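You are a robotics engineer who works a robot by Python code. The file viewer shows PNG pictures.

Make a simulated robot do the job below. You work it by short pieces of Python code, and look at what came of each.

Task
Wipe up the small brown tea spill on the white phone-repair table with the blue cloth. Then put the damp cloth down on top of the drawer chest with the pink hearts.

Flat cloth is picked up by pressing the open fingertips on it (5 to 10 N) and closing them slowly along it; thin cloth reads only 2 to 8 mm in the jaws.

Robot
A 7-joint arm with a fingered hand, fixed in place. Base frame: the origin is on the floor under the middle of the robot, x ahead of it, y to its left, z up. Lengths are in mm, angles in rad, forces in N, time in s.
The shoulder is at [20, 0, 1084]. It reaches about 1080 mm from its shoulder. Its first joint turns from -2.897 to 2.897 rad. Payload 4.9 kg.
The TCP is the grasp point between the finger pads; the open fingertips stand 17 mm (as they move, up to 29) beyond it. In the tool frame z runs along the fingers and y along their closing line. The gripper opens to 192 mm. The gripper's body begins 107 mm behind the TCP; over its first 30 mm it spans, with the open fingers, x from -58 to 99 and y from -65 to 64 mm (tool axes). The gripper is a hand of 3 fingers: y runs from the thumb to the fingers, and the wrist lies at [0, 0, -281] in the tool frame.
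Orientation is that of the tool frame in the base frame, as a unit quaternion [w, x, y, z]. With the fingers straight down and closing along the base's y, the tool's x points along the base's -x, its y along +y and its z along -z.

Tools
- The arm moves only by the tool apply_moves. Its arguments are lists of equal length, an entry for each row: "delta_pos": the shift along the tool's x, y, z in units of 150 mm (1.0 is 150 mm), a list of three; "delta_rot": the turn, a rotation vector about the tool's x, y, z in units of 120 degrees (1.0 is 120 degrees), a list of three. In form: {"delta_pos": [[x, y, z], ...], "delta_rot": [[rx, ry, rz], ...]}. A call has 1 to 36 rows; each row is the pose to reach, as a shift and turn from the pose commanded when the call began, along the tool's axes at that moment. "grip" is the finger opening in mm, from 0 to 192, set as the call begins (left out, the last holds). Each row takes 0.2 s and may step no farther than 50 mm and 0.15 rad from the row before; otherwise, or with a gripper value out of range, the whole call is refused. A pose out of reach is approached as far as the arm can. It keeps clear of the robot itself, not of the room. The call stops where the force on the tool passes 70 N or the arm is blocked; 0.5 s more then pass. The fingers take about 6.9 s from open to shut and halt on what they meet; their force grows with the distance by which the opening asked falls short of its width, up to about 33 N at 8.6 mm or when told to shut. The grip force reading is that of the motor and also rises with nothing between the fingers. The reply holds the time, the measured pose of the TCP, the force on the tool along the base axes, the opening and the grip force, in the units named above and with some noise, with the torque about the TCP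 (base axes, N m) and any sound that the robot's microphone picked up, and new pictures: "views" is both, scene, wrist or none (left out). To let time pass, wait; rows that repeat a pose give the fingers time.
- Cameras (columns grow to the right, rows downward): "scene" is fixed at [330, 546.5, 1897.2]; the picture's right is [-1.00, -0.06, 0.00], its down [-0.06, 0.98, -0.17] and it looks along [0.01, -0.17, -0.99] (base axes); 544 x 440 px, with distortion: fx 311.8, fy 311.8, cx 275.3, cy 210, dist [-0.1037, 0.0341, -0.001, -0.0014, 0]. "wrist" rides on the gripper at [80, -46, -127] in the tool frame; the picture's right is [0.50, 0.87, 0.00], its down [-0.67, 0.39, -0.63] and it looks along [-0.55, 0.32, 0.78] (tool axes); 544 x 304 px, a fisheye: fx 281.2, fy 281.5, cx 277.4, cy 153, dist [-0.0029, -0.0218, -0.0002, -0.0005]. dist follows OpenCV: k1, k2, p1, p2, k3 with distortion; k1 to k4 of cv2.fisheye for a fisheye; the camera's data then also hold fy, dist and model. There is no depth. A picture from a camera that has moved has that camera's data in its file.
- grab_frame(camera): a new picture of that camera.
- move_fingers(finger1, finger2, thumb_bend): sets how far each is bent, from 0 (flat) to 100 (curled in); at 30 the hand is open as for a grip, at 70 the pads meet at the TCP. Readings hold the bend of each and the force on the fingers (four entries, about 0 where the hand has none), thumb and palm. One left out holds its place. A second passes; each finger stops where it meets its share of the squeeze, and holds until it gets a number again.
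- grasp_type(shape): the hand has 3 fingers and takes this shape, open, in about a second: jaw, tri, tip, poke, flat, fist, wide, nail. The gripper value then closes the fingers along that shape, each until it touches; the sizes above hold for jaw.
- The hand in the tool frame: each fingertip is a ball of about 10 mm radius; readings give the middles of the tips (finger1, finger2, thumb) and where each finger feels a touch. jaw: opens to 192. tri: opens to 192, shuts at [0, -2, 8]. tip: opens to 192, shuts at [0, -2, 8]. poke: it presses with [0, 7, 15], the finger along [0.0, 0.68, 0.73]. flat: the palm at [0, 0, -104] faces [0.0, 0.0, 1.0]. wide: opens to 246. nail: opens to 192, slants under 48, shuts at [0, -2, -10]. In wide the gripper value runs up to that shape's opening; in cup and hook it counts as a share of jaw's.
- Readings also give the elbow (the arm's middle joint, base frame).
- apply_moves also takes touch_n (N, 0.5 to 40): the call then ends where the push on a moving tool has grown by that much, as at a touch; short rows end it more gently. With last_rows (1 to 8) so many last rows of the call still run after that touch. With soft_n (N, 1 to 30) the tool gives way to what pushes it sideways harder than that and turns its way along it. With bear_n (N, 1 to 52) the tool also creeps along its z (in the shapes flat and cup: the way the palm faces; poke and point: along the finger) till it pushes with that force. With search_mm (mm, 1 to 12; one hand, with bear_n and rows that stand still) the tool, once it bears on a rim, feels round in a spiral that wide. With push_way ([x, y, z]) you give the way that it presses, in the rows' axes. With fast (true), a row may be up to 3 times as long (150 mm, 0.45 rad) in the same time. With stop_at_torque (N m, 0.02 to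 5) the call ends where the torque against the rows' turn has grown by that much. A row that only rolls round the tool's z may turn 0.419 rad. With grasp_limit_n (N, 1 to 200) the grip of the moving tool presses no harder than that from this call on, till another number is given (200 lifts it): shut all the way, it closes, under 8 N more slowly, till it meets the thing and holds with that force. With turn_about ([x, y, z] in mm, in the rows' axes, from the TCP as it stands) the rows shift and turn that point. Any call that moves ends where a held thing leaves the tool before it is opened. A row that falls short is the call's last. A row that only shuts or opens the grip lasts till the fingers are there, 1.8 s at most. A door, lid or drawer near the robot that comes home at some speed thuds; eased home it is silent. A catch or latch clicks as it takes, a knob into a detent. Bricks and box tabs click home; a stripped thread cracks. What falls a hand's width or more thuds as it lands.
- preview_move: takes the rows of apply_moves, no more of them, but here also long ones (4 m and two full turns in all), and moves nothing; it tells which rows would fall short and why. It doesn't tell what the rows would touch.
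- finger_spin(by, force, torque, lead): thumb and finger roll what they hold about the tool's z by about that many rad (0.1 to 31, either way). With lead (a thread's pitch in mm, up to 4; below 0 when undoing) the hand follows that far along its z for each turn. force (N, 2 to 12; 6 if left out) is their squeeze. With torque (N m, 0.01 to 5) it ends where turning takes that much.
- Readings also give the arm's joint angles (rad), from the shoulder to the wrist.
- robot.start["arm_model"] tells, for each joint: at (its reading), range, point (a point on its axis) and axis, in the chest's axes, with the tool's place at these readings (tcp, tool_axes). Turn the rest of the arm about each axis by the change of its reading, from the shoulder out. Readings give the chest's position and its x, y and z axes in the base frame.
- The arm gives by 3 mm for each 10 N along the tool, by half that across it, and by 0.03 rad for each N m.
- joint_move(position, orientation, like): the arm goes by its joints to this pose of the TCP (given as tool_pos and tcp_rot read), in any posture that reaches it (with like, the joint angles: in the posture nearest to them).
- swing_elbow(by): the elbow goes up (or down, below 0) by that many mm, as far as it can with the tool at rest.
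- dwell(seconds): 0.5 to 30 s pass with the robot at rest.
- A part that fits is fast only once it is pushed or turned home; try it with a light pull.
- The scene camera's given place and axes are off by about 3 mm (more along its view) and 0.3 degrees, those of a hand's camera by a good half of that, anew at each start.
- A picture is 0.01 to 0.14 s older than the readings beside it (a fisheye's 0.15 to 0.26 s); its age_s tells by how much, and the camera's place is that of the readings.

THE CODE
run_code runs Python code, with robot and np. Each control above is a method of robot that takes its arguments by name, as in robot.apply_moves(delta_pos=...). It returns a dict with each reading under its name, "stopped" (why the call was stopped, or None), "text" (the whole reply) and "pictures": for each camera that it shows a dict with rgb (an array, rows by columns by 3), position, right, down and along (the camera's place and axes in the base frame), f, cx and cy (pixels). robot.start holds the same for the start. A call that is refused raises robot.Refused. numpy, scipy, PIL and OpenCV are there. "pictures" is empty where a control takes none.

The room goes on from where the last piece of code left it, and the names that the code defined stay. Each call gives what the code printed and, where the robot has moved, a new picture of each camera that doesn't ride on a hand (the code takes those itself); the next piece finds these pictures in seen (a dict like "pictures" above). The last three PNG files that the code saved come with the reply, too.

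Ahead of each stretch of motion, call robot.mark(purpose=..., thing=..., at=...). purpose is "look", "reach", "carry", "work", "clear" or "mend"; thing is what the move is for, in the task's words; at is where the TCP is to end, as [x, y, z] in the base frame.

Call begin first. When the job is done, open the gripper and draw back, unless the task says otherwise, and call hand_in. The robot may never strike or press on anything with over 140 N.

Request:
begin()

```text
The code runs in /workdir/runs/start0.
clock: 0.0
tool_pos: [547.7, 10.6, 1180.9]
tcp_rot: [-0.001, -0.001, 1.0, 0.0]
force: [0.0, 0.4, -1.3]
torque: [0.02, 0.01, 0.02]
gripper_width: 191.7
gripper_force: 0.1
shape: jaw
bend: [30.0, 30.0, 30.0]
finger forces: [0.0, 0.0, 0.0, 0.0, 0.1, 0.1]
fingertips: [[91.6, 53.4, 8.1], [-91.0, 52.4, 8.5], [-0.4, -106.7, 8.4]]
joint angles: [-0.15, 0.14, 0.073, 1.377, 0.0, 1.552, -1.421]
elbow: [119.8, 18.4, 1433.5]
chest position: [-0.8, 1.0, 1083.3]
chest axes: [[1.0, 0.0, -0.0001], [0.0, 1.0, 0.0], [0.0001, 0.0, 1.0]]
at 0 s; pictures: scene
```

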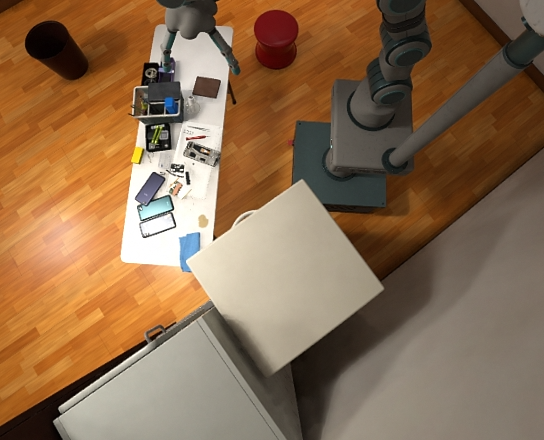

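```python
from PIL import Image
import cv2
print({k:v for k,v in robot.start.items() if k not in('pictures',)})
s=robot.grab_frame(camera='scene'); w=robot.grab_frame(camera='wrist')
S=s['pictures']['scene']; W0=w['pictures']['wrist']
print({k:v for k,v in S.items() if k!='rgb'}); print({k:v for k,v in W0.items() if k!='rgb'})
Image.fromarray(S['rgb']).resize((1632,1320),Image.LANCZOS).save('s.png')
Image.fromarray(S['rgb'][150:310,100:300]).resize((1400,1120),Image.LANCZOS).save('s2.png')
Image.fromarray(W0['rgb']).resize((1632,912),Image.LANCZOS).save('w.png')
```

```text
{'stopped': None, 'text': 'clock: 0.0\ntool_pos: [547.7, 10.6, 1180.9]\ntcp_rot: [-0.001, -0.001, 1.0, 0.0]\nforce: [0.0, 0.4, -1.3]\ntorque: [0.02, 0.01, 0.02]\ngripper_width: 191.7\ngripper_force: 0.1\nshape: jaw\nbend: [30.0, 30.0, 30.0]\nfinger forces: [0.0, 0.0, 0.0, 0.0, 0.1, 0.1]\nfingertips: [[91.6, 53.4, 8.1], [-91.0, 52.4, 8.5], [-0.4, -106.7, 8.4]]\njoint angles: [-0.15, 0.14, 0.073, 1.377, 0.0, 1.552, -1.421]\nelbow: [119.8, 18.4, 1433.5]\nchest position: [-0.8, 1.0, 1083.3]\nchest axes: [[1.0, 0.0, -0.0001], [0.0, 1.0, 0.0], [0.0001, 0.0, 1.0]]', 'clock': 0.0, 'tool_pos': [547.7, 10.6, 1180.9], 'tcp_rot': [-0.001, -0.001, 1.0, 0.0], 'force': [0.0, 0.4, -1.3], 'torque': [0.02, 0.01, 0.02], 'gripper_width': 191.7, 'gripper_force': 0.1, 'shape': 'jaw', 'bend': [30.0, 30.0, 30.0], 'finger forces': [0.0, 0.0, 0.0, 0.0, 0.1, 0.1], 'fingertips': [[91.6, 53.4, 8.1], [-91.0, 52.4, 8.5], [-0.4, -106.7, 8.4]], 'joint angles': [-0.15, 0.14, 0.073, 1.377, 0.0, 1.552, -1.421], 'elbow': [119.8, 18.4, 1433.5], 'chest position': [-0.8, 1.0, 1083.3], 'chest axes': [[1.0, 0.0, -0.0001], [0.0, 1.0, 0.0], [0.0001, 0.0, 1.0]], 'arm_model': {'at': [-0.1508, 0.1398, 0.0733, 1.37672, 0.0, 1.5516, -1.42], 'range':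 [[-2.86234, 2.86234], [-1.46608, 2.05949], [-0.45379, 1.65806], [0.03491, 2.56563], [-2.86234, 2.86234], [-2.00713, 2.00713], [-3.00197, 3.00197]], 'point': [[19.9, 0.0, -173.2], [19.9, 0.0, 0.2], [44.9, 3.7, 179.3], [121.0, 15.3, 347.7], [254.9, 35.6, 384.8], [548.3, 11.2, 379.3], [548.4, 11.2, 309.3]], 'axis': [[0.0001, 0.0, -1.0], [-0.1502, 0.9887, 0.0], [-0.1502, 0.9887, 0.0], [-0.1502, 0.9887, 0.0], [0.9885, 0.1501, -0.0191], [-0.1502, 0.9887, 0.0], [0.0001, 0.0, -1.0]], 'slides': [False, False, False, False, False, False, False], 'tcp': [548.4, 11.2, 98.2], 'tool_axes': [[-1.0, 0.0, -0.0001], [0.0, 1.0, 0.0], [0.0001, 0.0, -1.0]]}}
{'position': array([ 330. ,  546.5, 1897.2]), 'right': array([-0.9982, -0.0602,  0.    ]), 'down': array([-0.0593,  0.9841, -0.1675]), 'along': array([ 0.0101, -0.1672, -0.9859]), 'f': 311.8, 'cx': 275.3, 'cy': 210.0, 'fy': 311.8, 'dist': array([-0.1037,  0.0341, -0.001 , -0.0014,  0.    ]), 'model': 'radial', 'age_s': 0.073}
{'position': array([ 468. ,  -36.4, 1308.3]), 'right': array([-0.5002,  0.8659, -0.0021]), 'down': array([0.6708, 0.389 , 0.6313]), 'along': array([ 0.5476,  0.3144, -0.7754]), 'f': 281.2, 'cx': 277.4, 'cy': 153.0, 'fy': 281.5, 'dist': array([-0.0029, -0.0218, -0.0002, -0.0005]), 'model': 'fisheye', 'age_s': 0.18}
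at 0 s; pictures: s.png, s2.png, w.png
```

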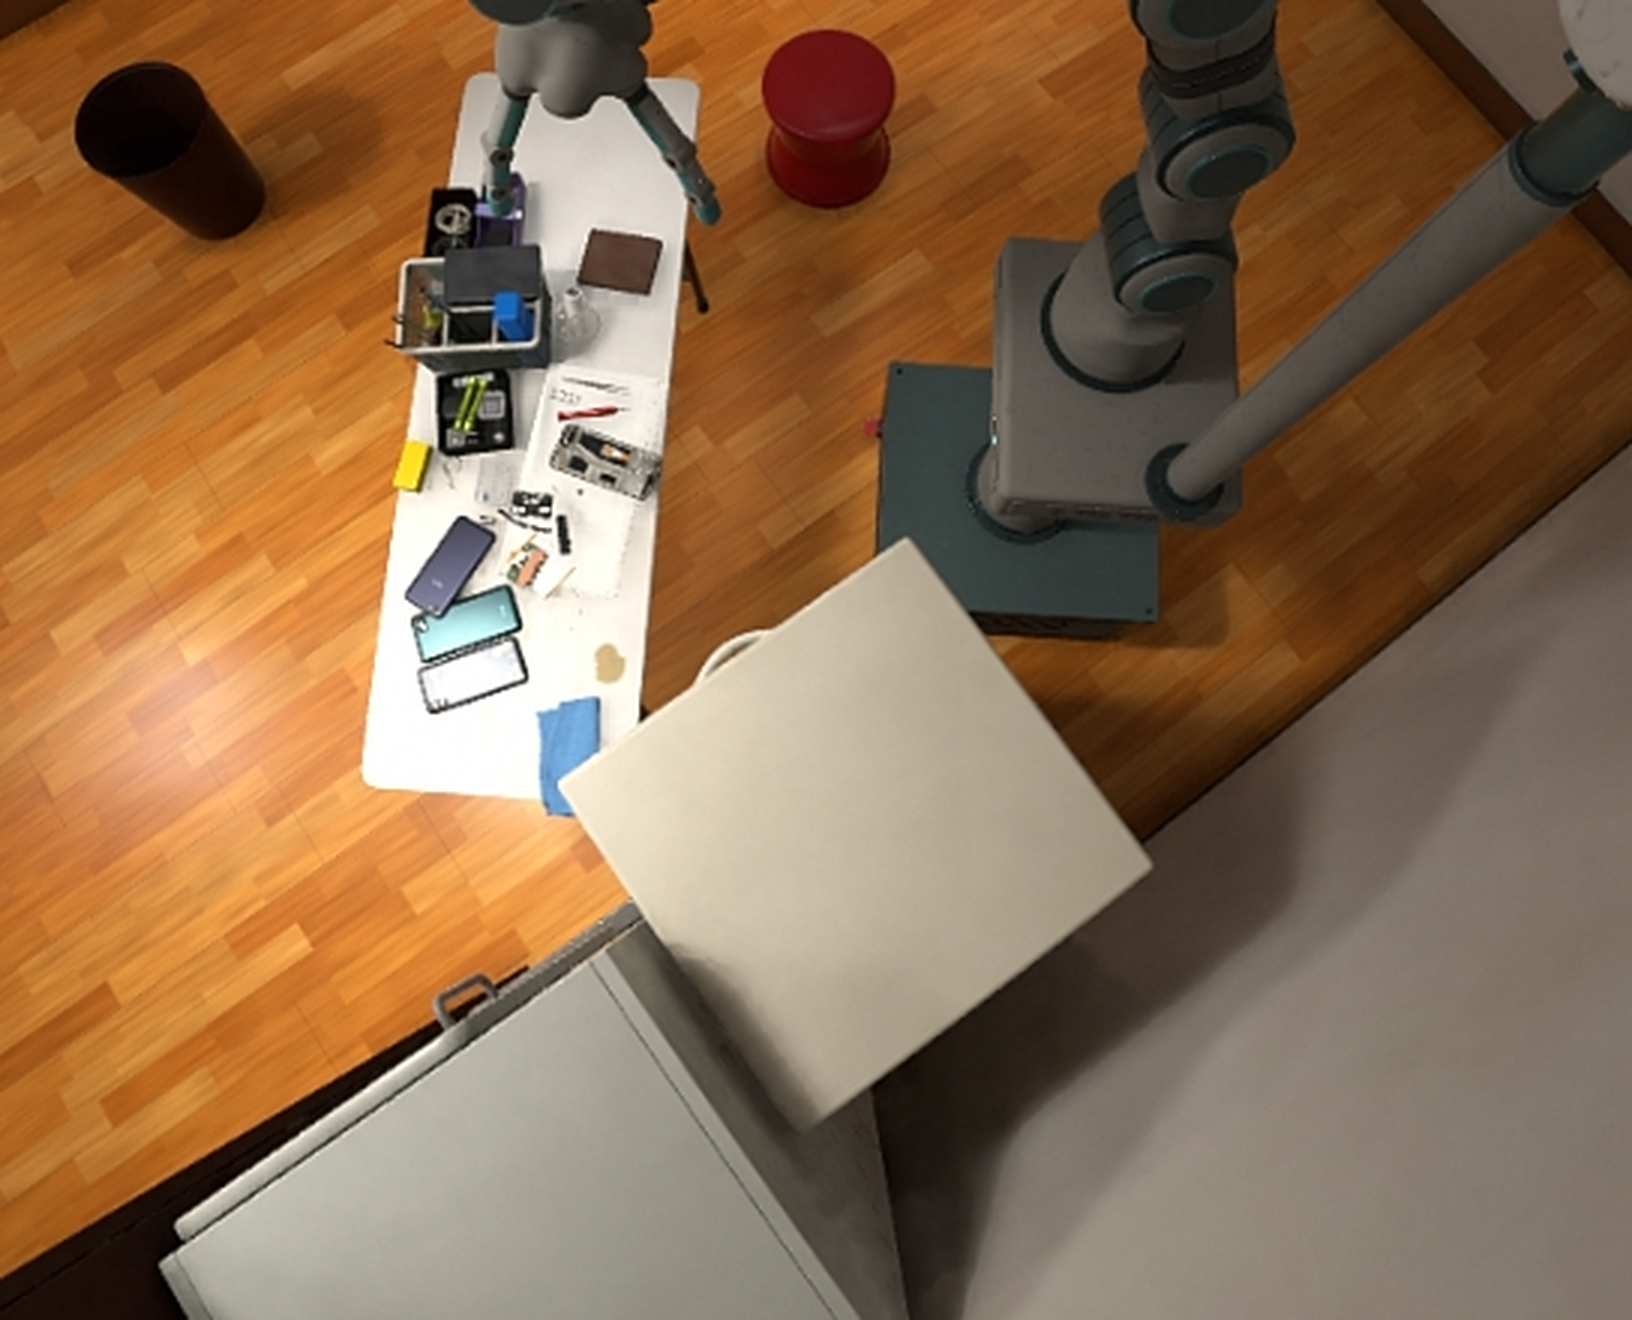

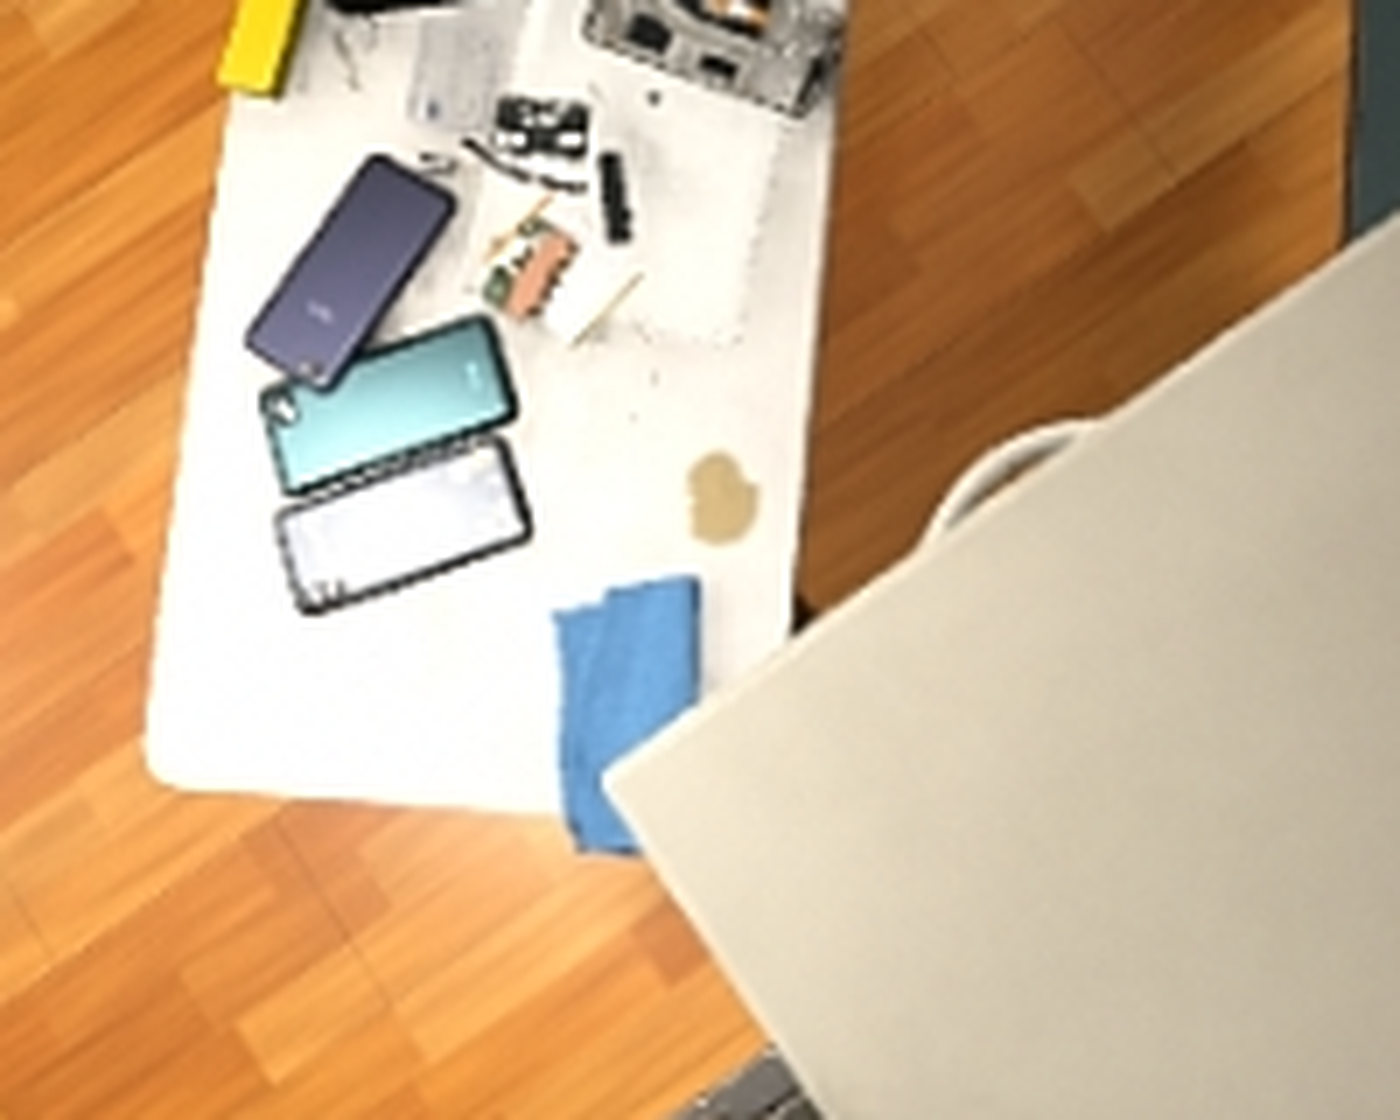

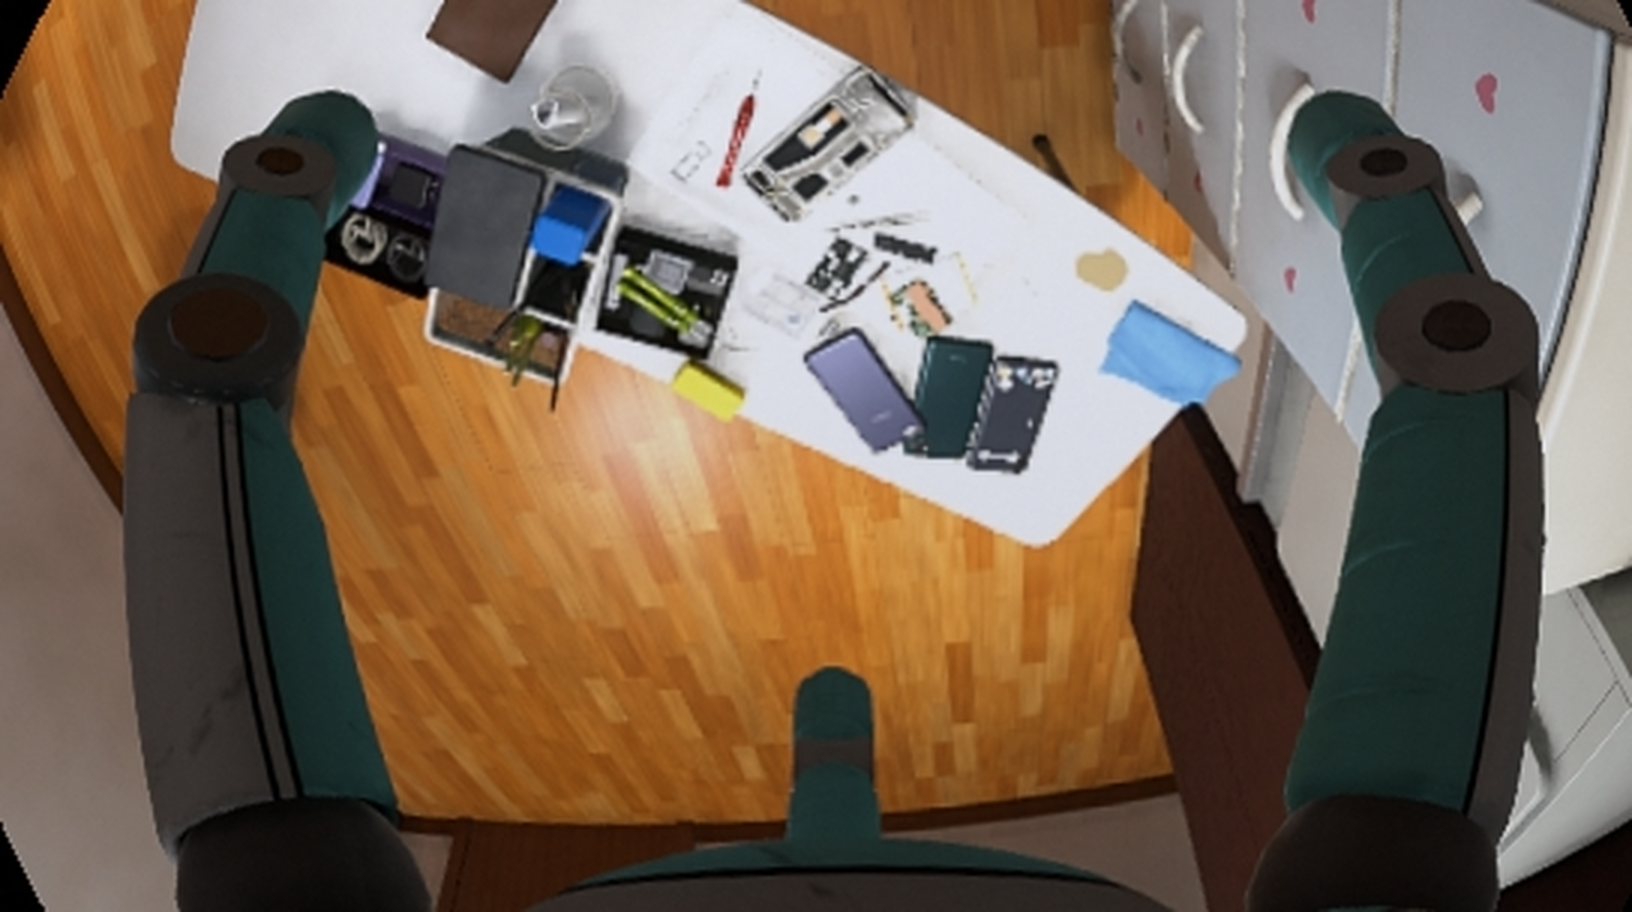

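```python
def ray(P,u,v):
    K=np.array([[P['f'],0,P['cx']],[0,P['fy'],P['cy']],[0,0,1.]])
    pt=np.array([[[u,v]]],float)
    if P['model']=='fisheye': n=cv2.fisheye.undistortPoints(pt,K,np.array(P['dist'],float))[0,0]
    else: n=cv2.undistortPointsIter(pt,K,np.array(P['dist'],float),None,None,(3,100,1e-9))[0,0]
    d=P['right']*n[0]+P['down']*n[1]+P['along']
    return np.array(P['position'],float),d/np.linalg.norm(d)
def proj(P,X):
    X=np.atleast_2d(np.array(X,float))-P['position']
    c=np.stack([X@P['right'],X@P['down'],X@P['along']],1)
    K=np.array([[P['f'],0,P['cx']],[0,P['fy'],P['cy']],[0,0,1.]])
    if P['model']=='fisheye':
        r=np.hypot(c[:,0],c[:,1]); th=np.arctan2(r,c[:,2]); k=P['dist']
        td=th*(1+k[0]*th**2+k[1]*th**4+k[2]*th**6+k[3]*th**8)
        return np.stack([P['cx']+P['f']*td*c[:,0]/r,P['cy']+P['fy']*td*c[:,1]/r],1)
    return cv2.projectPoints(c,np.zeros(3),np.zeros(3),K,np.array(P['dist'],float))[0][:,0]
def tri(*rs):
    A=np.zeros((3,3));b=np.zeros(3)
    for o,d in rs:
        M=np.eye(3)-np.outer(d,d);A+=M;b+=M@o
    X=np.linalg.solve(A,b)
    return X.round(1),[round(float(np.linalg.norm(np.cross(X-o,d))),1) for o,d in rs]
def onz(P,u,v,z):
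    o,d=ray(P,u,v); return (o+d*(z-o[2])/d[2]).round(1)
s2=lambda X,Y:((X+.5)/7-.5+100,(Y+.5)/7-.5+150)
x3=lambda X,Y:((X+.5)/3-.5,(Y+.5)/3-.5)
for n,a,b in [('spill',(721,500),(1101,270)),('cl1',(697,577),(1135,300)),('cl2',(555,612),(1101,371)),('tc',(155,780),(1042,545)),('ph',(320,315),(882,416)),('screw',(654,97),(853,200)),('ph3',(305,612),(1023,474)),('ph3b',(532,537),(1059,362))]:
    print(n,tri(ray(S,*s2(*a)),ray(W0,*x3(*b))))
print('wallet',tri(ray(S,*x3(578,286)),ray(W0,*x3(508,82))))
Image.fromarray(W0['rgb'][0:220,330:544]).resize((1284,1320),Image.LANCZOS).save('w.png')
```

```text
spill (array([654.7, 385.7, 546.2]), [4.7, 4.7])
cl1 (array([661. , 435.6, 555. ]), [6.5, 6.5])
cl2 (array([750.1, 463.3, 551.9]), [5.3, 5.3])
tc (array([1002.1,  585.6,  538.8]), [3.2, 3.2])
ph (array([924.9, 285.1, 552.9]), [4.4, 4.4])
screw (array([723.4, 127.8, 550.8]), [5.3, 5.3])
ph3 (array([909.4, 474.5, 555.8]), [3.9, 3.9])
ph3b (array([769.8, 417.3, 547.1]), [6.7, 6.7])
wallet (array([ 776.7, -227.2,  523.1]), [4.1, 4.1])
at 0 s; pictures: w.png
```

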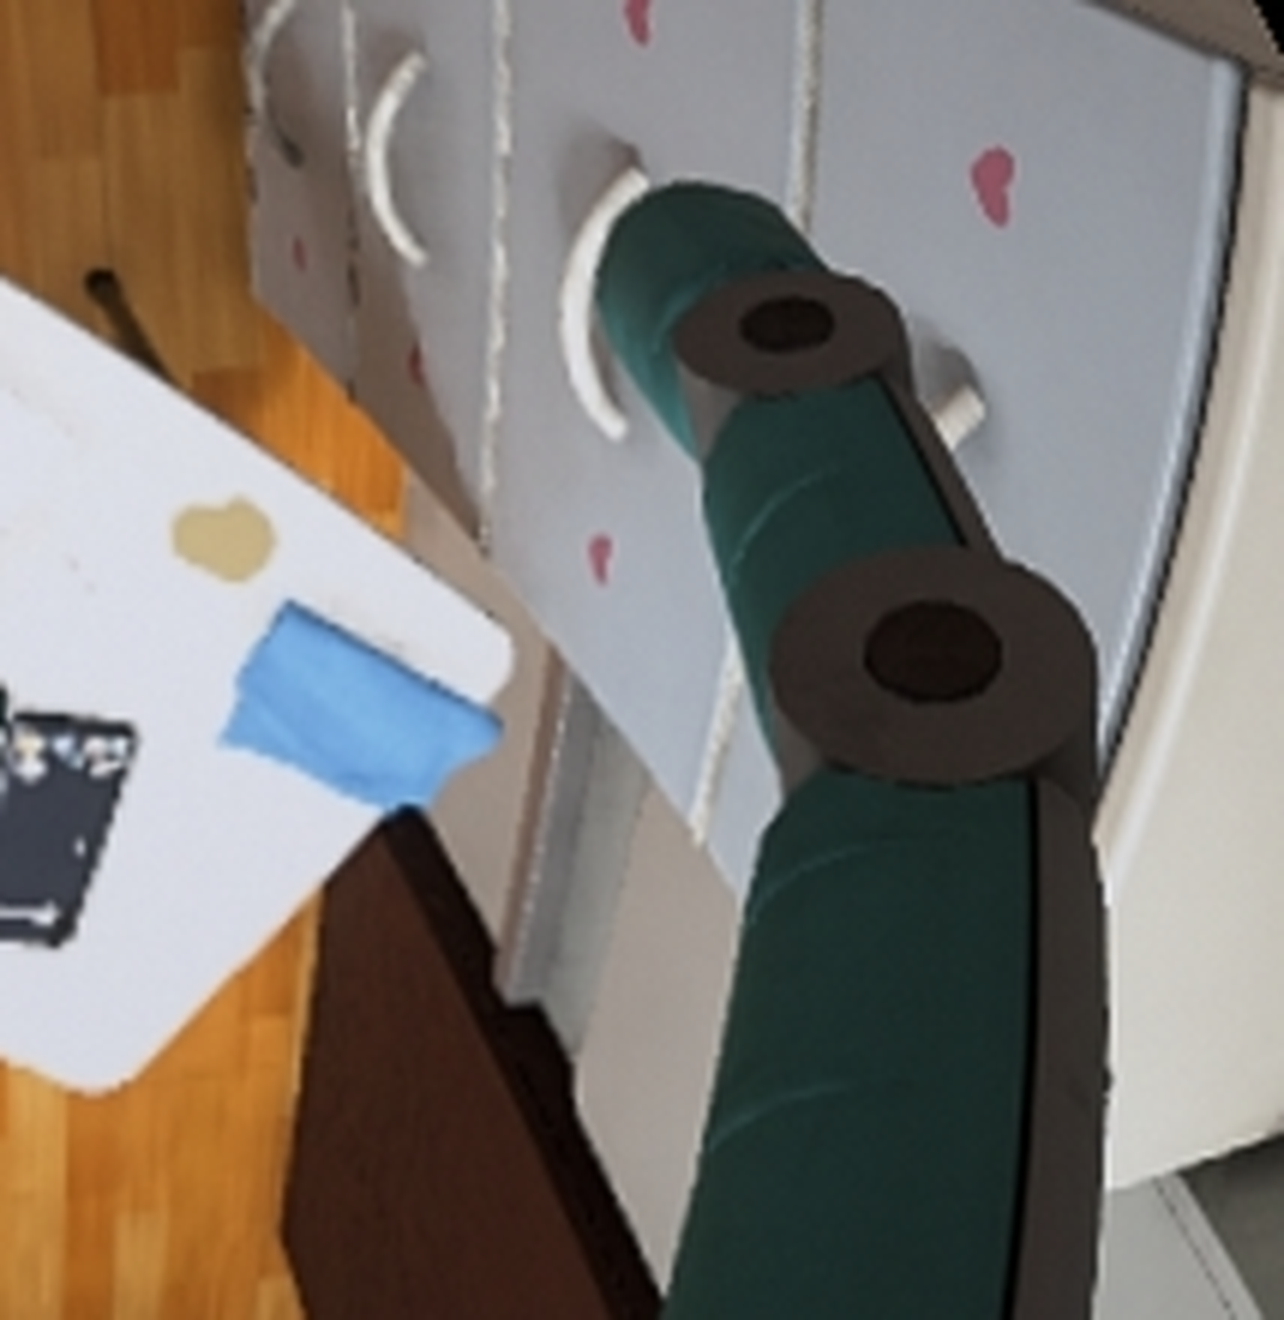

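```python
wc=lambda X,Y:((X+.5)/6-.5+330,(Y+.5)/6-.5)
cor=[(905,538),(558,783),(812,1132),(1153,866)]
o,a=ray(S,*x3(*cor[0]));_,b=ray(S,*x3(*cor[1]));_,c=ray(S,*x3(*cor[2]))
n=np.cross(a,b)
for p in [(1270,300),(1230,500),(1170,700),(1115,870)]:
    o2,d=ray(W0,*wc(*p)); t=((o-o2)@n)/(d@n); print((o2+t*d).round())
n=np.cross(b,c)
for p in [(1115,1188),(1280,1135)]:
    o2,d=ray(W0,*wc(*p)); t=((o-o2)@n)/(d@n); print('side',(o2+t*d).round())
for z in (1050,1100,1150,1200):
    print(z,[onz(S,*x3(*p),z)[:2] for p in cor])
print('floor corner',onz(W0,*wc(255,295),0),onz(W0,*wc(245,20),0))
for z in (545,):
  for nme,p in [('cl',(697,577)),('cl',(607,590)),('cl',(555,612)),('cl',(578,850)),('cl',(640,853)),('cl',(697,700)),('edge',(805,450)),('edge',(792,630)),('edge',(560,815)),('sp',(688,495)),('sp',(758,495)),('sp',(718,452)),('sp',(722,546)),('ph',(532,537)),('ph',(508,437))]:
    print(nme,onz(S,*s2(*p),z))
  for nme,p in [('cl',(288,601)),('cl',(220,742)),('cl',(385,812)),('cl',(430,808)),('cl',(503,722)),('corner',(515,645)),('edge',(490,700)),('edge',(400,550)),('sp',(222,538)),('ph',(138,727))]:
    print('w',nme,onz(W0,*wc(*p),z))
```

```text
[ 302.  327. 1013.]
[ 348.  365. 1012.]
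[ 399.  406. 1010.]
[ 446.  445. 1011.]
side [ 519.  634. 1006.]
side [ 444.  718. 1010.]
1050 [array([271. , 310.3]), array([572.6, 556.6]), array([324.7, 842.8]), array([ 33.1, 599.1])]
1100 [array([274.5, 324.2]), array([558.3, 556. ]), array([325. , 825.3]), array([ 50.6, 596. ])]
1150 [array([278. , 338.2]), array([544. , 555.4]), array([325.4, 807.9]), array([ 68.1, 592.9])]
1200 [array([281.4, 352.1]), array([529.7, 554.8]), array([325.7, 790.4]), array([ 85.7, 589.8])]
floor corner [583.2 566.9   0. ] [400.  418.9   0. ]
cl [670.3 434.7 545. ]
cl [726.3 446.5 545. ]
cl [757.8 462.4 545. ]
cl [728.3 607.7 545. ]
cl [689.5 606.7 545. ]
cl [662.9 510.9 545. ]
edge [609.7 350.5 545. ]
edge [607.6 463.8 545. ]
edge [741.7 587.2 545. ]
sp [681.1 383.6 545. ]
sp [636.8 380.8 545. ]
sp [664.7 355.2 545. ]
sp [656.4 414.3 545. ]
ph [777.6 416.4 545. ]
ph [800.2 353.9 545. ]
w cl [657.8 439.9 545. ]
w cl [747.6 465.6 545. ]
w cl [730.2 586.8 545. ]
w cl [712.5 610.3 545. ]
w cl [642.9 606.8 545. ]
w corner [601.9 575.2 545. ]
w edge [636.9 588.3 545. ]
w edge [598.5 473.5 545. ]
w sp [649.1 384.5 545. ]
w ph [764.9 418.5 545. ]
at 0 s; pictures: none, as the robot has not moved
```

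```python
from scipy.spatial.transform import Rotation as Ro, Slerp
from scipy.optimize import least_squares
AM=robot.start['arm_model']; CH=np.array(robot.start['chest position'])
def fk(q):
    R=np.eye(3);t=np.zeros(3);pts=[];ax=[]
    for i in range(7):
        p=np.array(AM['point'][i]);a=np.array(AM['axis'][i]);a=a/np.linalg.norm(a)
        pts.append(R@p+t+CH);ax.append(R@a)
        Ri=Ro.from_rotvec(a*(q[i]-AM['at'][i])).as_matrix()
        t=t+R@(p-Ri@p);R=R@Ri
    return R@np.array(AM['tcp'])+t+CH,R@np.array(AM['tool_axes']).T,np.array(pts),np.array(ax)
def q2R(q): return Ro.from_quat([q[1],q[2],q[3],q[0]]).as_matrix()
R0=np.diag([-1.,1,-1])
def ori(yaw,tilt=0,az=90):
    a=np.radians(az)
    return Ro.from_rotvec(np.radians(tilt)*np.array([np.sin(a),-np.cos(a),0])).as_matrix()@Ro.from_euler('z',yaw,degrees=True).as_matrix()@R0
lo,hi=np.array(AM['range']).T
def ik(p,R,q0):
    q0=np.clip(q0,lo+1e-3,hi-1e-3)
    def f(q):
        P,Rq,_,_=fk(q);return np.r_[P-p,300*Ro.from_matrix(Rq@R.T).as_rotvec(),0.3*(q-q0)]
    r=least_squares(f,q0,bounds=(lo,hi));return r.x,np.linalg.norm(r.fun[:6])
ZC=1010
CC=np.array([onz(S,*x3(*p),ZC) for p in cor]);print(CC)
e1=(CC[1]-CC[0]);L1=np.linalg.norm(e1);e1/=L1;nf=np.array([e1[1],-e1[0],0])
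def dchest(p):
    d=p-CC[0];u=d@e1;v=d@nf;w=d[2]
    return np.linalg.norm([max(-u,u-L1,0),max(v,-v-395,0),max(w,0)])
def dhandle(p):
    d=p-CC[0];u=d@e1;v=d@nf
    return np.linalg.norm([max(abs(u-L1/2)-60,0),max(v-40,0),max(abs(p[2]-880)-15,0)])
def clear(q):
    P,R,pts,ax=fk(q)
    w=pts[4]+ax[4]*((pts[5]-pts[4])@ax[4])
    ch=[pts[1],pts[2],pts[3],pts[4],w,pts[5],pts[6],P-R[:,2]*107]
    return [(round(min(dchest(a+(b-a)*s) for s in np.linspace(0,1,20))),round(min(dhandle(a+(b-a)*s) for s in np.linspace(0,1,20)))) for a,b in zip(ch[:-1],ch[1:])],w.round()
q0=np.array(robot.start['joint angles'])
print(fk(q0)[0],ori(0,14,90)[:,2])
for p,t,az in [((655,384,562),0,0),((655,384,562),6,120),((705,490,565),0,0),((705,490,565),12,36),((705,490,565),14,60),((705,490,565),16,75),((705,490,565),20,80),((705,490,565),24,80),((705,515,565),24,75)]:
    q,e=ik(np.array(p,float),ori(50,t,az),q0);print(p,t,az,q.round(2),round(e,1),clear(q))
cur=dict(p=np.array(robot.start['tool_pos']),R=q2R(robot.start['tcp_rot']))
def rows(poses):
    return dict(delta_pos=[(cur['R'].T@(p-cur['p'])/150).tolist() for p,R in poses],delta_rot=[(Ro.from_matrix(cur['R'].T@R).as_rotvec()/np.radians(120)).tolist() for p,R in poses])
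for t,az in [(0,0),(16,75),(20,80)]:
    print(robot.preview_move(**rows([(np.array([680,330,750.]),ori(50,t/2,az)),(np.array([705,490,565.]),ori(50,t,az))])))
```

```text
[[ 268.2  299.1 1010. ]
 [ 584.1  557.  1010. ]
 [ 324.5  856.8 1010. ]
 [  19.1  601.6 1010. ]]
[ 547.47196622   11.75647968 1181.42669866] [ 1.48134438e-17  2.41921896e-01 -9.70295726e-01]
(655, 384, 562) 0 0 [-0.63  1.61 -0.01  0.53  0.    1.02 -1.81] 0.0 ([(227, 392), (97, 221), (94, 119), (98, 66), (111, 119), (179, 167), (179, 189)], array([615., 439., 843.]))
(655, 384, 562) 6 120 [-0.59  1.63 -0.02  0.5   0.12  1.04 -1.91] 0.0 ([(230, 392), (110, 223), (109, 130), (118, 93), (141, 139), (201, 189), (190, 205)], array([635., 417., 849.]))
(705, 490, 565) 0 0 [-0.71  1.86 -0.22  0.31 -0.02  1.05 -1.72] 62.3 ([(220, 379), (71, 195), (61, 80), (54, 18), (54, 111), (122, 139), (123, 166)], array([592., 494., 856.]))
(705, 490, 565) 12 36 [-0.71  1.88 -0.22  0.31 -0.03  0.91 -1.72] 22.3 ([(221, 379), (73, 194), (61, 73), (55, 17), (55, 109), (123, 138), (124, 176)], array([588., 490., 840.]))
(705, 490, 565) 14 60 [-0.68  1.88 -0.22  0.29  0.1   0.91 -1.82] 21.3 ([(223, 379), (84, 196), (77, 81), (78, 40), (81, 116), (143, 152), (135, 185)], array([607., 471., 846.]))
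(705, 490, 565) 16 75 [-0.65  1.89 -0.22  0.28  0.2   0.93 -1.89] 24.6 ([(225, 380), (93, 198), (87, 89), (91, 57), (101, 125), (157, 165), (142, 192)], array([620., 456., 851.]))
(705, 490, 565) 20 80 [-0.62  1.9  -0.22  0.26  0.29  0.92 -1.96] 21.0 ([(227, 380), (101, 201), (97, 95), (104, 72), (120, 134), (170, 177), (148, 200)], array([631., 440., 850.]))
(705, 490, 565) 24 80 [-0.6   1.91 -0.22  0.25  0.37  0.9  -2.02] 14.6 ([(229, 381), (108, 203), (104, 101), (113, 83), (135, 142), (180, 187), (154, 209)], array([639., 427., 847.]))
(705, 515, 565) 24 75 [-0.64  1.91 -0.22  0.25  0.33  0.85 -1.97] 18.7 ([(226, 380), (96, 198), (90, 87), (95, 60), (106, 126), (155, 166), (132, 196)], array([621., 451., 844.]))
{'stopped': None, 'text': 'would fall short: row 2 (row 2: the arm is stretched; short by 136.0 mm and 0.0 rad; no clear posture reaches the last pose from here)\nfingertips at the last pose, as now bent (base frame): [[609.0, 455.0, 558.0], [726.0, 594.0, 558.0], [789.0, 422.0, 558.0]]', 'would fall short': 'row 2 (row 2: the arm is stretched; short by 136.0 mm and 0.0 rad; no clear posture reaches the last pose from here)', 'fingertips at the last pose, as now bent (base frame)': [[609.0, 455.0, 558.0], [726.0, 594.0, 558.0], [789.0, 422.0, 558.0]], 'pictures': {}}
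{'stopped': None, 'text': 'would fall short: row 2 (row 2: the arm is stretched; short by 62.0 mm and 0.035 rad; no clear posture reaches the last pose from here; it does with the tool turned by [0.401, -0.332, -0.052] rad about the base axes)\nfingertips at the last pose, as now bent (base frame): [[610.0, 459.0, 542.0], [726.0, 592.0, 587.0], [790.0, 426.0, 546.0]]', 'would fall short': 'row 2 (row 2: the arm is stretched; short by 62.0 mm and 0.035 rad; no clear posture reaches the last pose from here; it does with the tool turned by [0.401, -0.332, -0.052] rad about the base axes)', 'fingertips at the last pose, as now bent (base frame)': [[610.0, 459.0, 542.0], [726.0, 592.0, 587.0], [790.0, 426.0, 546.0]], 'pictures': {}}
{'stopped': None, 'text': 'would fall short: row 2 (row 2: the arm is stretched; short by 51.0 mm and 0.035 rad; no clear posture reaches the last pose from here; it does with the tool turned by [0.401, -0.314, -0.087] rad about the base axes)\nfingertips at the last pose, as now bent (base frame): [[610.0, 461.0, 541.0], [725.0, 591.0, 595.0], [790.0, 428.0, 541.0]]', 'would fall short': 'row 2 (row 2: the arm is stretched; short by 51.0 mm and 0.035 rad; no clear posture reaches the last pose from here; it does with the tool turned by [0.401, -0.314, -0.087] rad about the base axes)', 'fingertips at the last pose, as now bent (base frame)': [[610.0, 461.0, 541.0], [725.0, 591.0, 595.0], [790.0, 428.0, 541.0]], 'pictures': {}}
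at 0 s; pictures: scene
```

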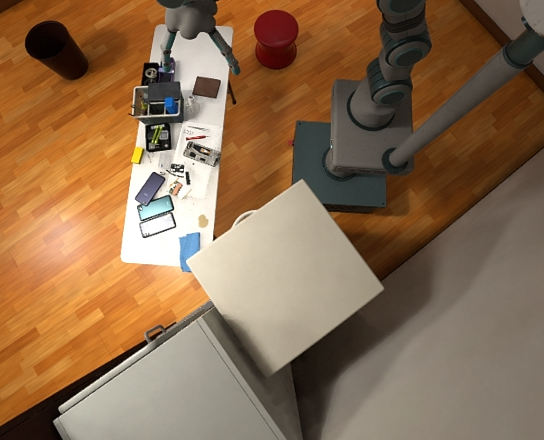

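```python
import re
def pv(poses):
    r=robot.preview_move(**rows(poses)); t=r['text'].split('\n')[0]
    m=re.findall(r'short by ([\d.]+) mm and ([\d.]+)',t)
    return m[-1] if m else t[:40]
for p in [(655,384,562),(655,350,562),(690,460,565),(700,480,565),(703,515,565)]:
  for az in (36,60):
    out=[]
    for t in (0,10,15,20,25,30,35,40):
        r=pv([(np.array([660,300,750.]),ori(50,t*.8,az)),(np.array(p,float),ori(50,t,az))]);out.append((t,r))
        if isinstance(r,str): break
    q,e=ik(np.array(p,float),ori(50,t,az),q0)
    print(p,az,out,q.round(2),round(np.linalg.norm(fk(q)[2][5]-fk(q)[2][1])),clear(q)[0])
```

```text
(655, 384, 562) 36 [(0, 'every row is in reach')] [-0.63  1.61 -0.01  0.53  0.    1.02 -1.81] 780 [(227, 392), (97, 221), (94, 119), (98, 66), (111, 119), (179, 167), (179, 189)]
(655, 384, 562) 60 [(0, 'every row is in reach')] [-0.63  1.61 -0.01  0.53  0.    1.02 -1.81] 780 [(227, 392), (97, 221), (94, 119), (98, 66), (111, 119), (179, 167), (179, 189)]
(655, 350, 562) 36 [(0, 'every row is in reach')] [-0.6   1.47  0.09  0.66  0.    0.93 -1.85] 764 [(239, 406), (120, 245), (115, 147), (117, 91), (137, 124), (205, 180), (205, 201)]
(655, 350, 562) 60 [(0, 'every row is in reach')] [-0.6   1.47  0.09  0.66  0.    0.93 -1.85] 764 [(239, 406), (120, 245), (115, 147), (117, 91), (137, 124), (205, 180), (205, 201)]
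(690, 460, 565) 36 [(0, ('85.0', '0.0')), (10, ('14.0', '0.0')), (15, 'every row is in reach')] [-0.69  1.61  0.    0.52 -0.02  0.74 -1.74] 780 [(223, 391), (77, 215), (71, 104), (70, 30), (70, 100), (138, 137), (139, 177)]
(690, 460, 565) 60 [(0, ('85.0', '0.0')), (10, ('24.0', '0.0')), (15, 'every row is in reach')] [-0.65  1.74 -0.09  0.4   0.13  0.86 -1.87] 788 [(223, 384), (90, 205), (87, 100), (91, 57), (101, 121), (161, 163), (152, 192)]
(700, 480, 565) 36 [(0, ('110.0', '0.0')), (10, ('42.0', '0.0')), (15, ('11.0', '0.0')), (20, 'every row is in reach')] [-0.7   1.61  0.02  0.53 -0.04  0.63 -1.71] 779 [(223, 391), (72, 214), (64, 99), (59, 21), (59, 96), (128, 130), (129, 176)]
(700, 480, 565) 60 [(0, ('110.0', '0.0')), (10, ('52.0', '0.0')), (15, ('23.0', '0.0')), (20, 'every row is in reach')] [-0.65  1.77 -0.11  0.37  0.19  0.8  -1.9 ] 788 [(223, 382), (91, 202), (87, 95), (91, 56), (100, 122), (159, 163), (146, 195)]
(703, 515, 565) 36 [(0, ('139.0', '0.0')), (10, ('73.0', '0.0')), (15, ('43.0', '0.0')), (20, ('13.0', '0.0')), (25, 'every row is in reach')] [-0.74  1.65 -0.    0.51 -0.09  0.55 -1.64] 782 [(219, 387), (59, 207), (46, 86), (33, 0), (33, 98), (101, 118), (103, 174)]
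(703, 515, 565) 60 [(0, ('139.0', '0.0')), (10, ('82.0', '0.0')), (15, ('54.0', '0.017')), (20, ('27.0', '0.0')), (25, ('5.0', '0.0')), (30, 'every row is in reach')] [-0.66  1.65  0.02  0.44  0.36  0.57 -2.05] 778 [(224, 389), (87, 210), (84, 100), (87, 51), (94, 113), (145, 152), (128, 193)]
at 0 s; pictures: scene
```

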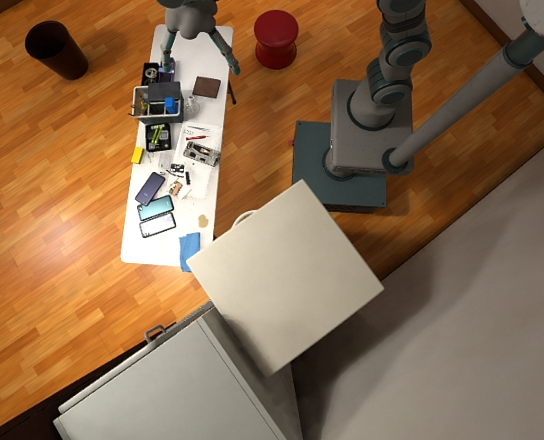

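```python
def onface(P,u,v,off):
    o,d=ray(P,u,v);t=((CC[0]+nf*off-o)@nf)/(d@nf);X=o+t*d;return X.round(),round((X-CC[0])@e1)
for nme,p,off in [('h1 end',(975,395),-5),('h2 a',(640,175),-5),('h2 b',(620,440),-5),('h2 apex',(570,300),25),('gap',(805,100),-5),('gap2',(500,200),-5)]:
    print(nme,onface(W0,*wc(*p),off))
for p in [(925,545),(985,455),(1100,422)]:
    X=onz(S,*s2(*p),870);print(X,round((X-CC[0])@e1),round((X-CC[0])@nf))
for p in [(703,485,565),(703,500,565)]:
  for az in (70,75,80,85,90):
    for t in (24,26,28,30,32,34,36,38,40,45):
        r=pv([(np.array([670,340,740.]),ori(az-30,t*.6,az)),(np.array(p,float),ori(az-30,t,az))])
        if isinstance(r,str): break
    q,e=ik(np.array(p,float),ori(az-30,t,az),q0)
    print(p,az,t,r,q.round(2),clear(q)[0])
def wcam(p,R):
    P=dict(W0);P['position']=p+R@np.array([80,-46,-127.]);P['right']=R@R0.T@W0['right'];P['down']=R@R0.T@W0['down'];P['along']=R@R0.T@W0['along'];return P
print(proj(wcam(np.array([670,345,720.]),ori(45,16,75)),[[655,384,545],[705,450,545],[705,600,545]]))
```

```text
h1 end (array([368., 387., 883.]), 134)
h2 a (array([369., 388., 634.]), 135)
h2 b (array([472., 472., 633.]), 267)
h2 apex (array([437., 405., 626.]), 198)
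gap (array([316., 344., 763.]), 66)
gap2 (array([414., 425., 481.]), 193)
[481.3 439.6 870. ] 254 26
[456.2 394.8 870. ] 206 45
[402.6 375.6 870. ] 152 26
(703, 485, 565) 70 24 every row is in reach [-0.62  1.91 -0.21  0.26  0.31  0.86 -1.82] [(228, 380), (104, 201), (99, 95), (107, 75), (125, 136), (175, 180), (153, 207)]
(703, 485, 565) 75 28 every row is in reach [-0.59  1.84 -0.14  0.29  0.44  0.82 -2.02] [(228, 382), (113, 206), (111, 109), (122, 93), (148, 150), (189, 195), (160, 217)]
(703, 485, 565) 80 32 every row is in reach [-0.55  1.93 -0.21  0.22  0.54  0.88 -2.17] [(235, 383), (126, 210), (123, 117), (137, 106), (171, 166), (204, 212), (168, 229)]
(703, 485, 565) 85 45 ('7.0', '0.0') [-0.47  1.99 -0.22  0.18  0.86  0.91 -2.52] [(246, 388), (155, 228), (154, 151), (175, 146), (232, 214), (236, 256), (184, 261)]
(703, 485, 565) 90 45 ('29.0', '0.035') [-0.46  1.98 -0.22  0.18  0.86  0.95 -2.58] [(246, 388), (157, 230), (156, 155), (179, 150), (237, 217), (240, 258), (185, 260)]
(703, 500, 565) 70 28 every row is in reach [-0.62  1.82 -0.13  0.31  0.4   0.77 -1.89] [(225, 382), (103, 203), (99, 99), (107, 75), (125, 135), (170, 178), (146, 207)]
(703, 500, 565) 75 30 every row is in reach [-0.59  1.93 -0.21  0.24  0.46  0.83 -2.01] [(231, 381), (112, 204), (107, 101), (117, 86), (141, 145), (181, 190), (151, 215)]
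(703, 500, 565) 80 38 every row is in reach [-0.54  1.96 -0.21  0.21  0.67  0.84 -2.27] [(237, 384), (131, 213), (128, 121), (143, 111), (182, 173), (204, 218), (162, 234)]
(703, 500, 565) 85 45 ('15.0', '0.017') [-0.49  1.99 -0.22  0.18  0.86  0.88 -2.5 ] [(243, 387), (148, 224), (146, 142), (166, 136), (217, 201), (223, 244), (171, 251)]
(703, 500, 565) 90 45 ('37.0', '0.052') [-0.48  1.98 -0.22  0.18  0.86  0.93 -2.57] [(244, 387), (151, 225), (149, 145), (169, 140), (223, 205), (226, 247), (172, 251)]
[[300.47797936  30.41091201]
 [272.53229317  82.3514056 ]
 [297.10423902 149.22843967]]
at 0 s; pictures: scene
```

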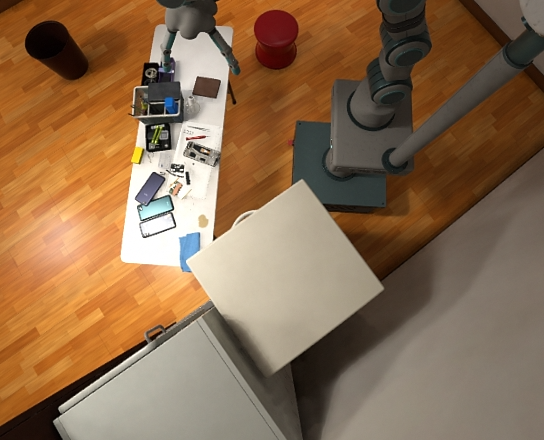

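```python
from scipy.interpolate import CubicSpline, PchipInterpolator
def path(way,step=40,rstep=0.12,ease=True,n=None):
    ps=[cur['p']]+[np.array(p,float) for p,R in way];Rs=[cur['R']]+[R for p,R in way]
    d=[max(np.linalg.norm(b-a)/step,Ro.from_matrix(A.T@B).magnitude()/rstep,1e-3) for a,b,A,B in zip(ps,ps[1:],Rs,Rs[1:])]
    s=np.r_[0,np.cumsum(d)];sp=PchipInterpolator(s,np.array(ps));sl=Slerp(s,Ro.from_matrix(np.array(Rs)))
    n=n or int(np.ceil(s[-1]*(1.4 if ease else 1)))
    t=np.arange(1,n+1)/n
    if ease: t=0.3*t+0.7*(1-np.cos(np.pi*t))/2
    t=np.clip(t,0,1)*s[-1]
    return [(sp(x),sl(x).as_matrix()) for x in t]
log=[]
def go(poses,**k):
    r=robot.apply_moves(**rows(poses),**k);log.append(r)
    if r['stopped'] or 'bear_n' in k or 'soft_n' in k: cur.update(p=np.array(r['tool_pos']),R=poses[-1][1])
    else: cur.update(p=np.array(poses[-1][0]),R=poses[-1][1])
    print(r['text']);return r
def wshow(name='w.png'):
    P=robot.grab_frame(camera='wrist')['pictures']['wrist'];Image.fromarray(P['rgb']).resize((1632,912),Image.LANCZOS).save(name);return P
def sshow(name='s.png'):
    P=robot.grab_frame(camera='scene')['pictures']['scene'];Image.fromarray(P['rgb'][80:380,100:420]).resize((1280,1200),Image.LANCZOS).save(name);return P
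ps=path([((640,210,960),ori(26,10,72)),((672,355,715),ori(45,20,72))])
print(len(ps),robot.preview_move(**rows(ps))['text'])
q=q0
for p,R in ps[::4]+ps[-1:]:
    q,e=ik(p,R,q);print(p.round(),np.min(clear(q)[0],0))
robot.mark(purpose='reach',thing='blue cloth',at=[703,490,565])
r=go(ps,grip=100)
W1=wshow();S1=sshow()
```

```text
21 every row is in reach
fingertips at the last pose, as now bent (base frame): [[574.0, 335.0, 689.0], [700.0, 454.0, 745.0], [751.0, 286.0, 692.0]]
[ 552.   18. 1174.] [395 536]
[ 584.   79. 1116.] [395 469]
[ 626.  168. 1015.] [353 371]
[653. 257. 892.] [289 268]
[668. 323. 779.] [224 214]
[672. 355. 715.] [196 197]
[672. 355. 715.] [196 197]
clock: 4.7
tool_pos: [672.6, 355.2, 715.2]
tcp_rot: [0.114, -0.377, 0.91, 0.131]
force: [-0.3, -0.4, 0.7]
torque: [0.01, -0.03, -0.02]
gripper_width: 100.0
gripper_force: 0.0
shape: jaw
bend: [49.0, 49.0, 49.0]
finger forces: [0.0, 0.1, 0.0, 0.0, 0.1, 0.0]
fingertips: [[51.8, 29.5, 8.3], [-52.1, 29.7, 8.3], [-0.4, -59.3, 8.0]]
joint angles: [-0.496, 0.911, 0.311, 0.986, 0.367, 0.707, -2.114]
elbow: [306.4, 153.9, 1221.1]
joints allow a turn about the tool's z of: [5.061, -0.873]
chest position: [-0.8, 1.1, 1083.3]
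chest axes: [[1.0, 0.0, -0.0001], [0.0, 1.0, -0.0001], [0.0001, 0.0001, 1.0]]
at 5 s; pictures: scene, w.png, s.png
```

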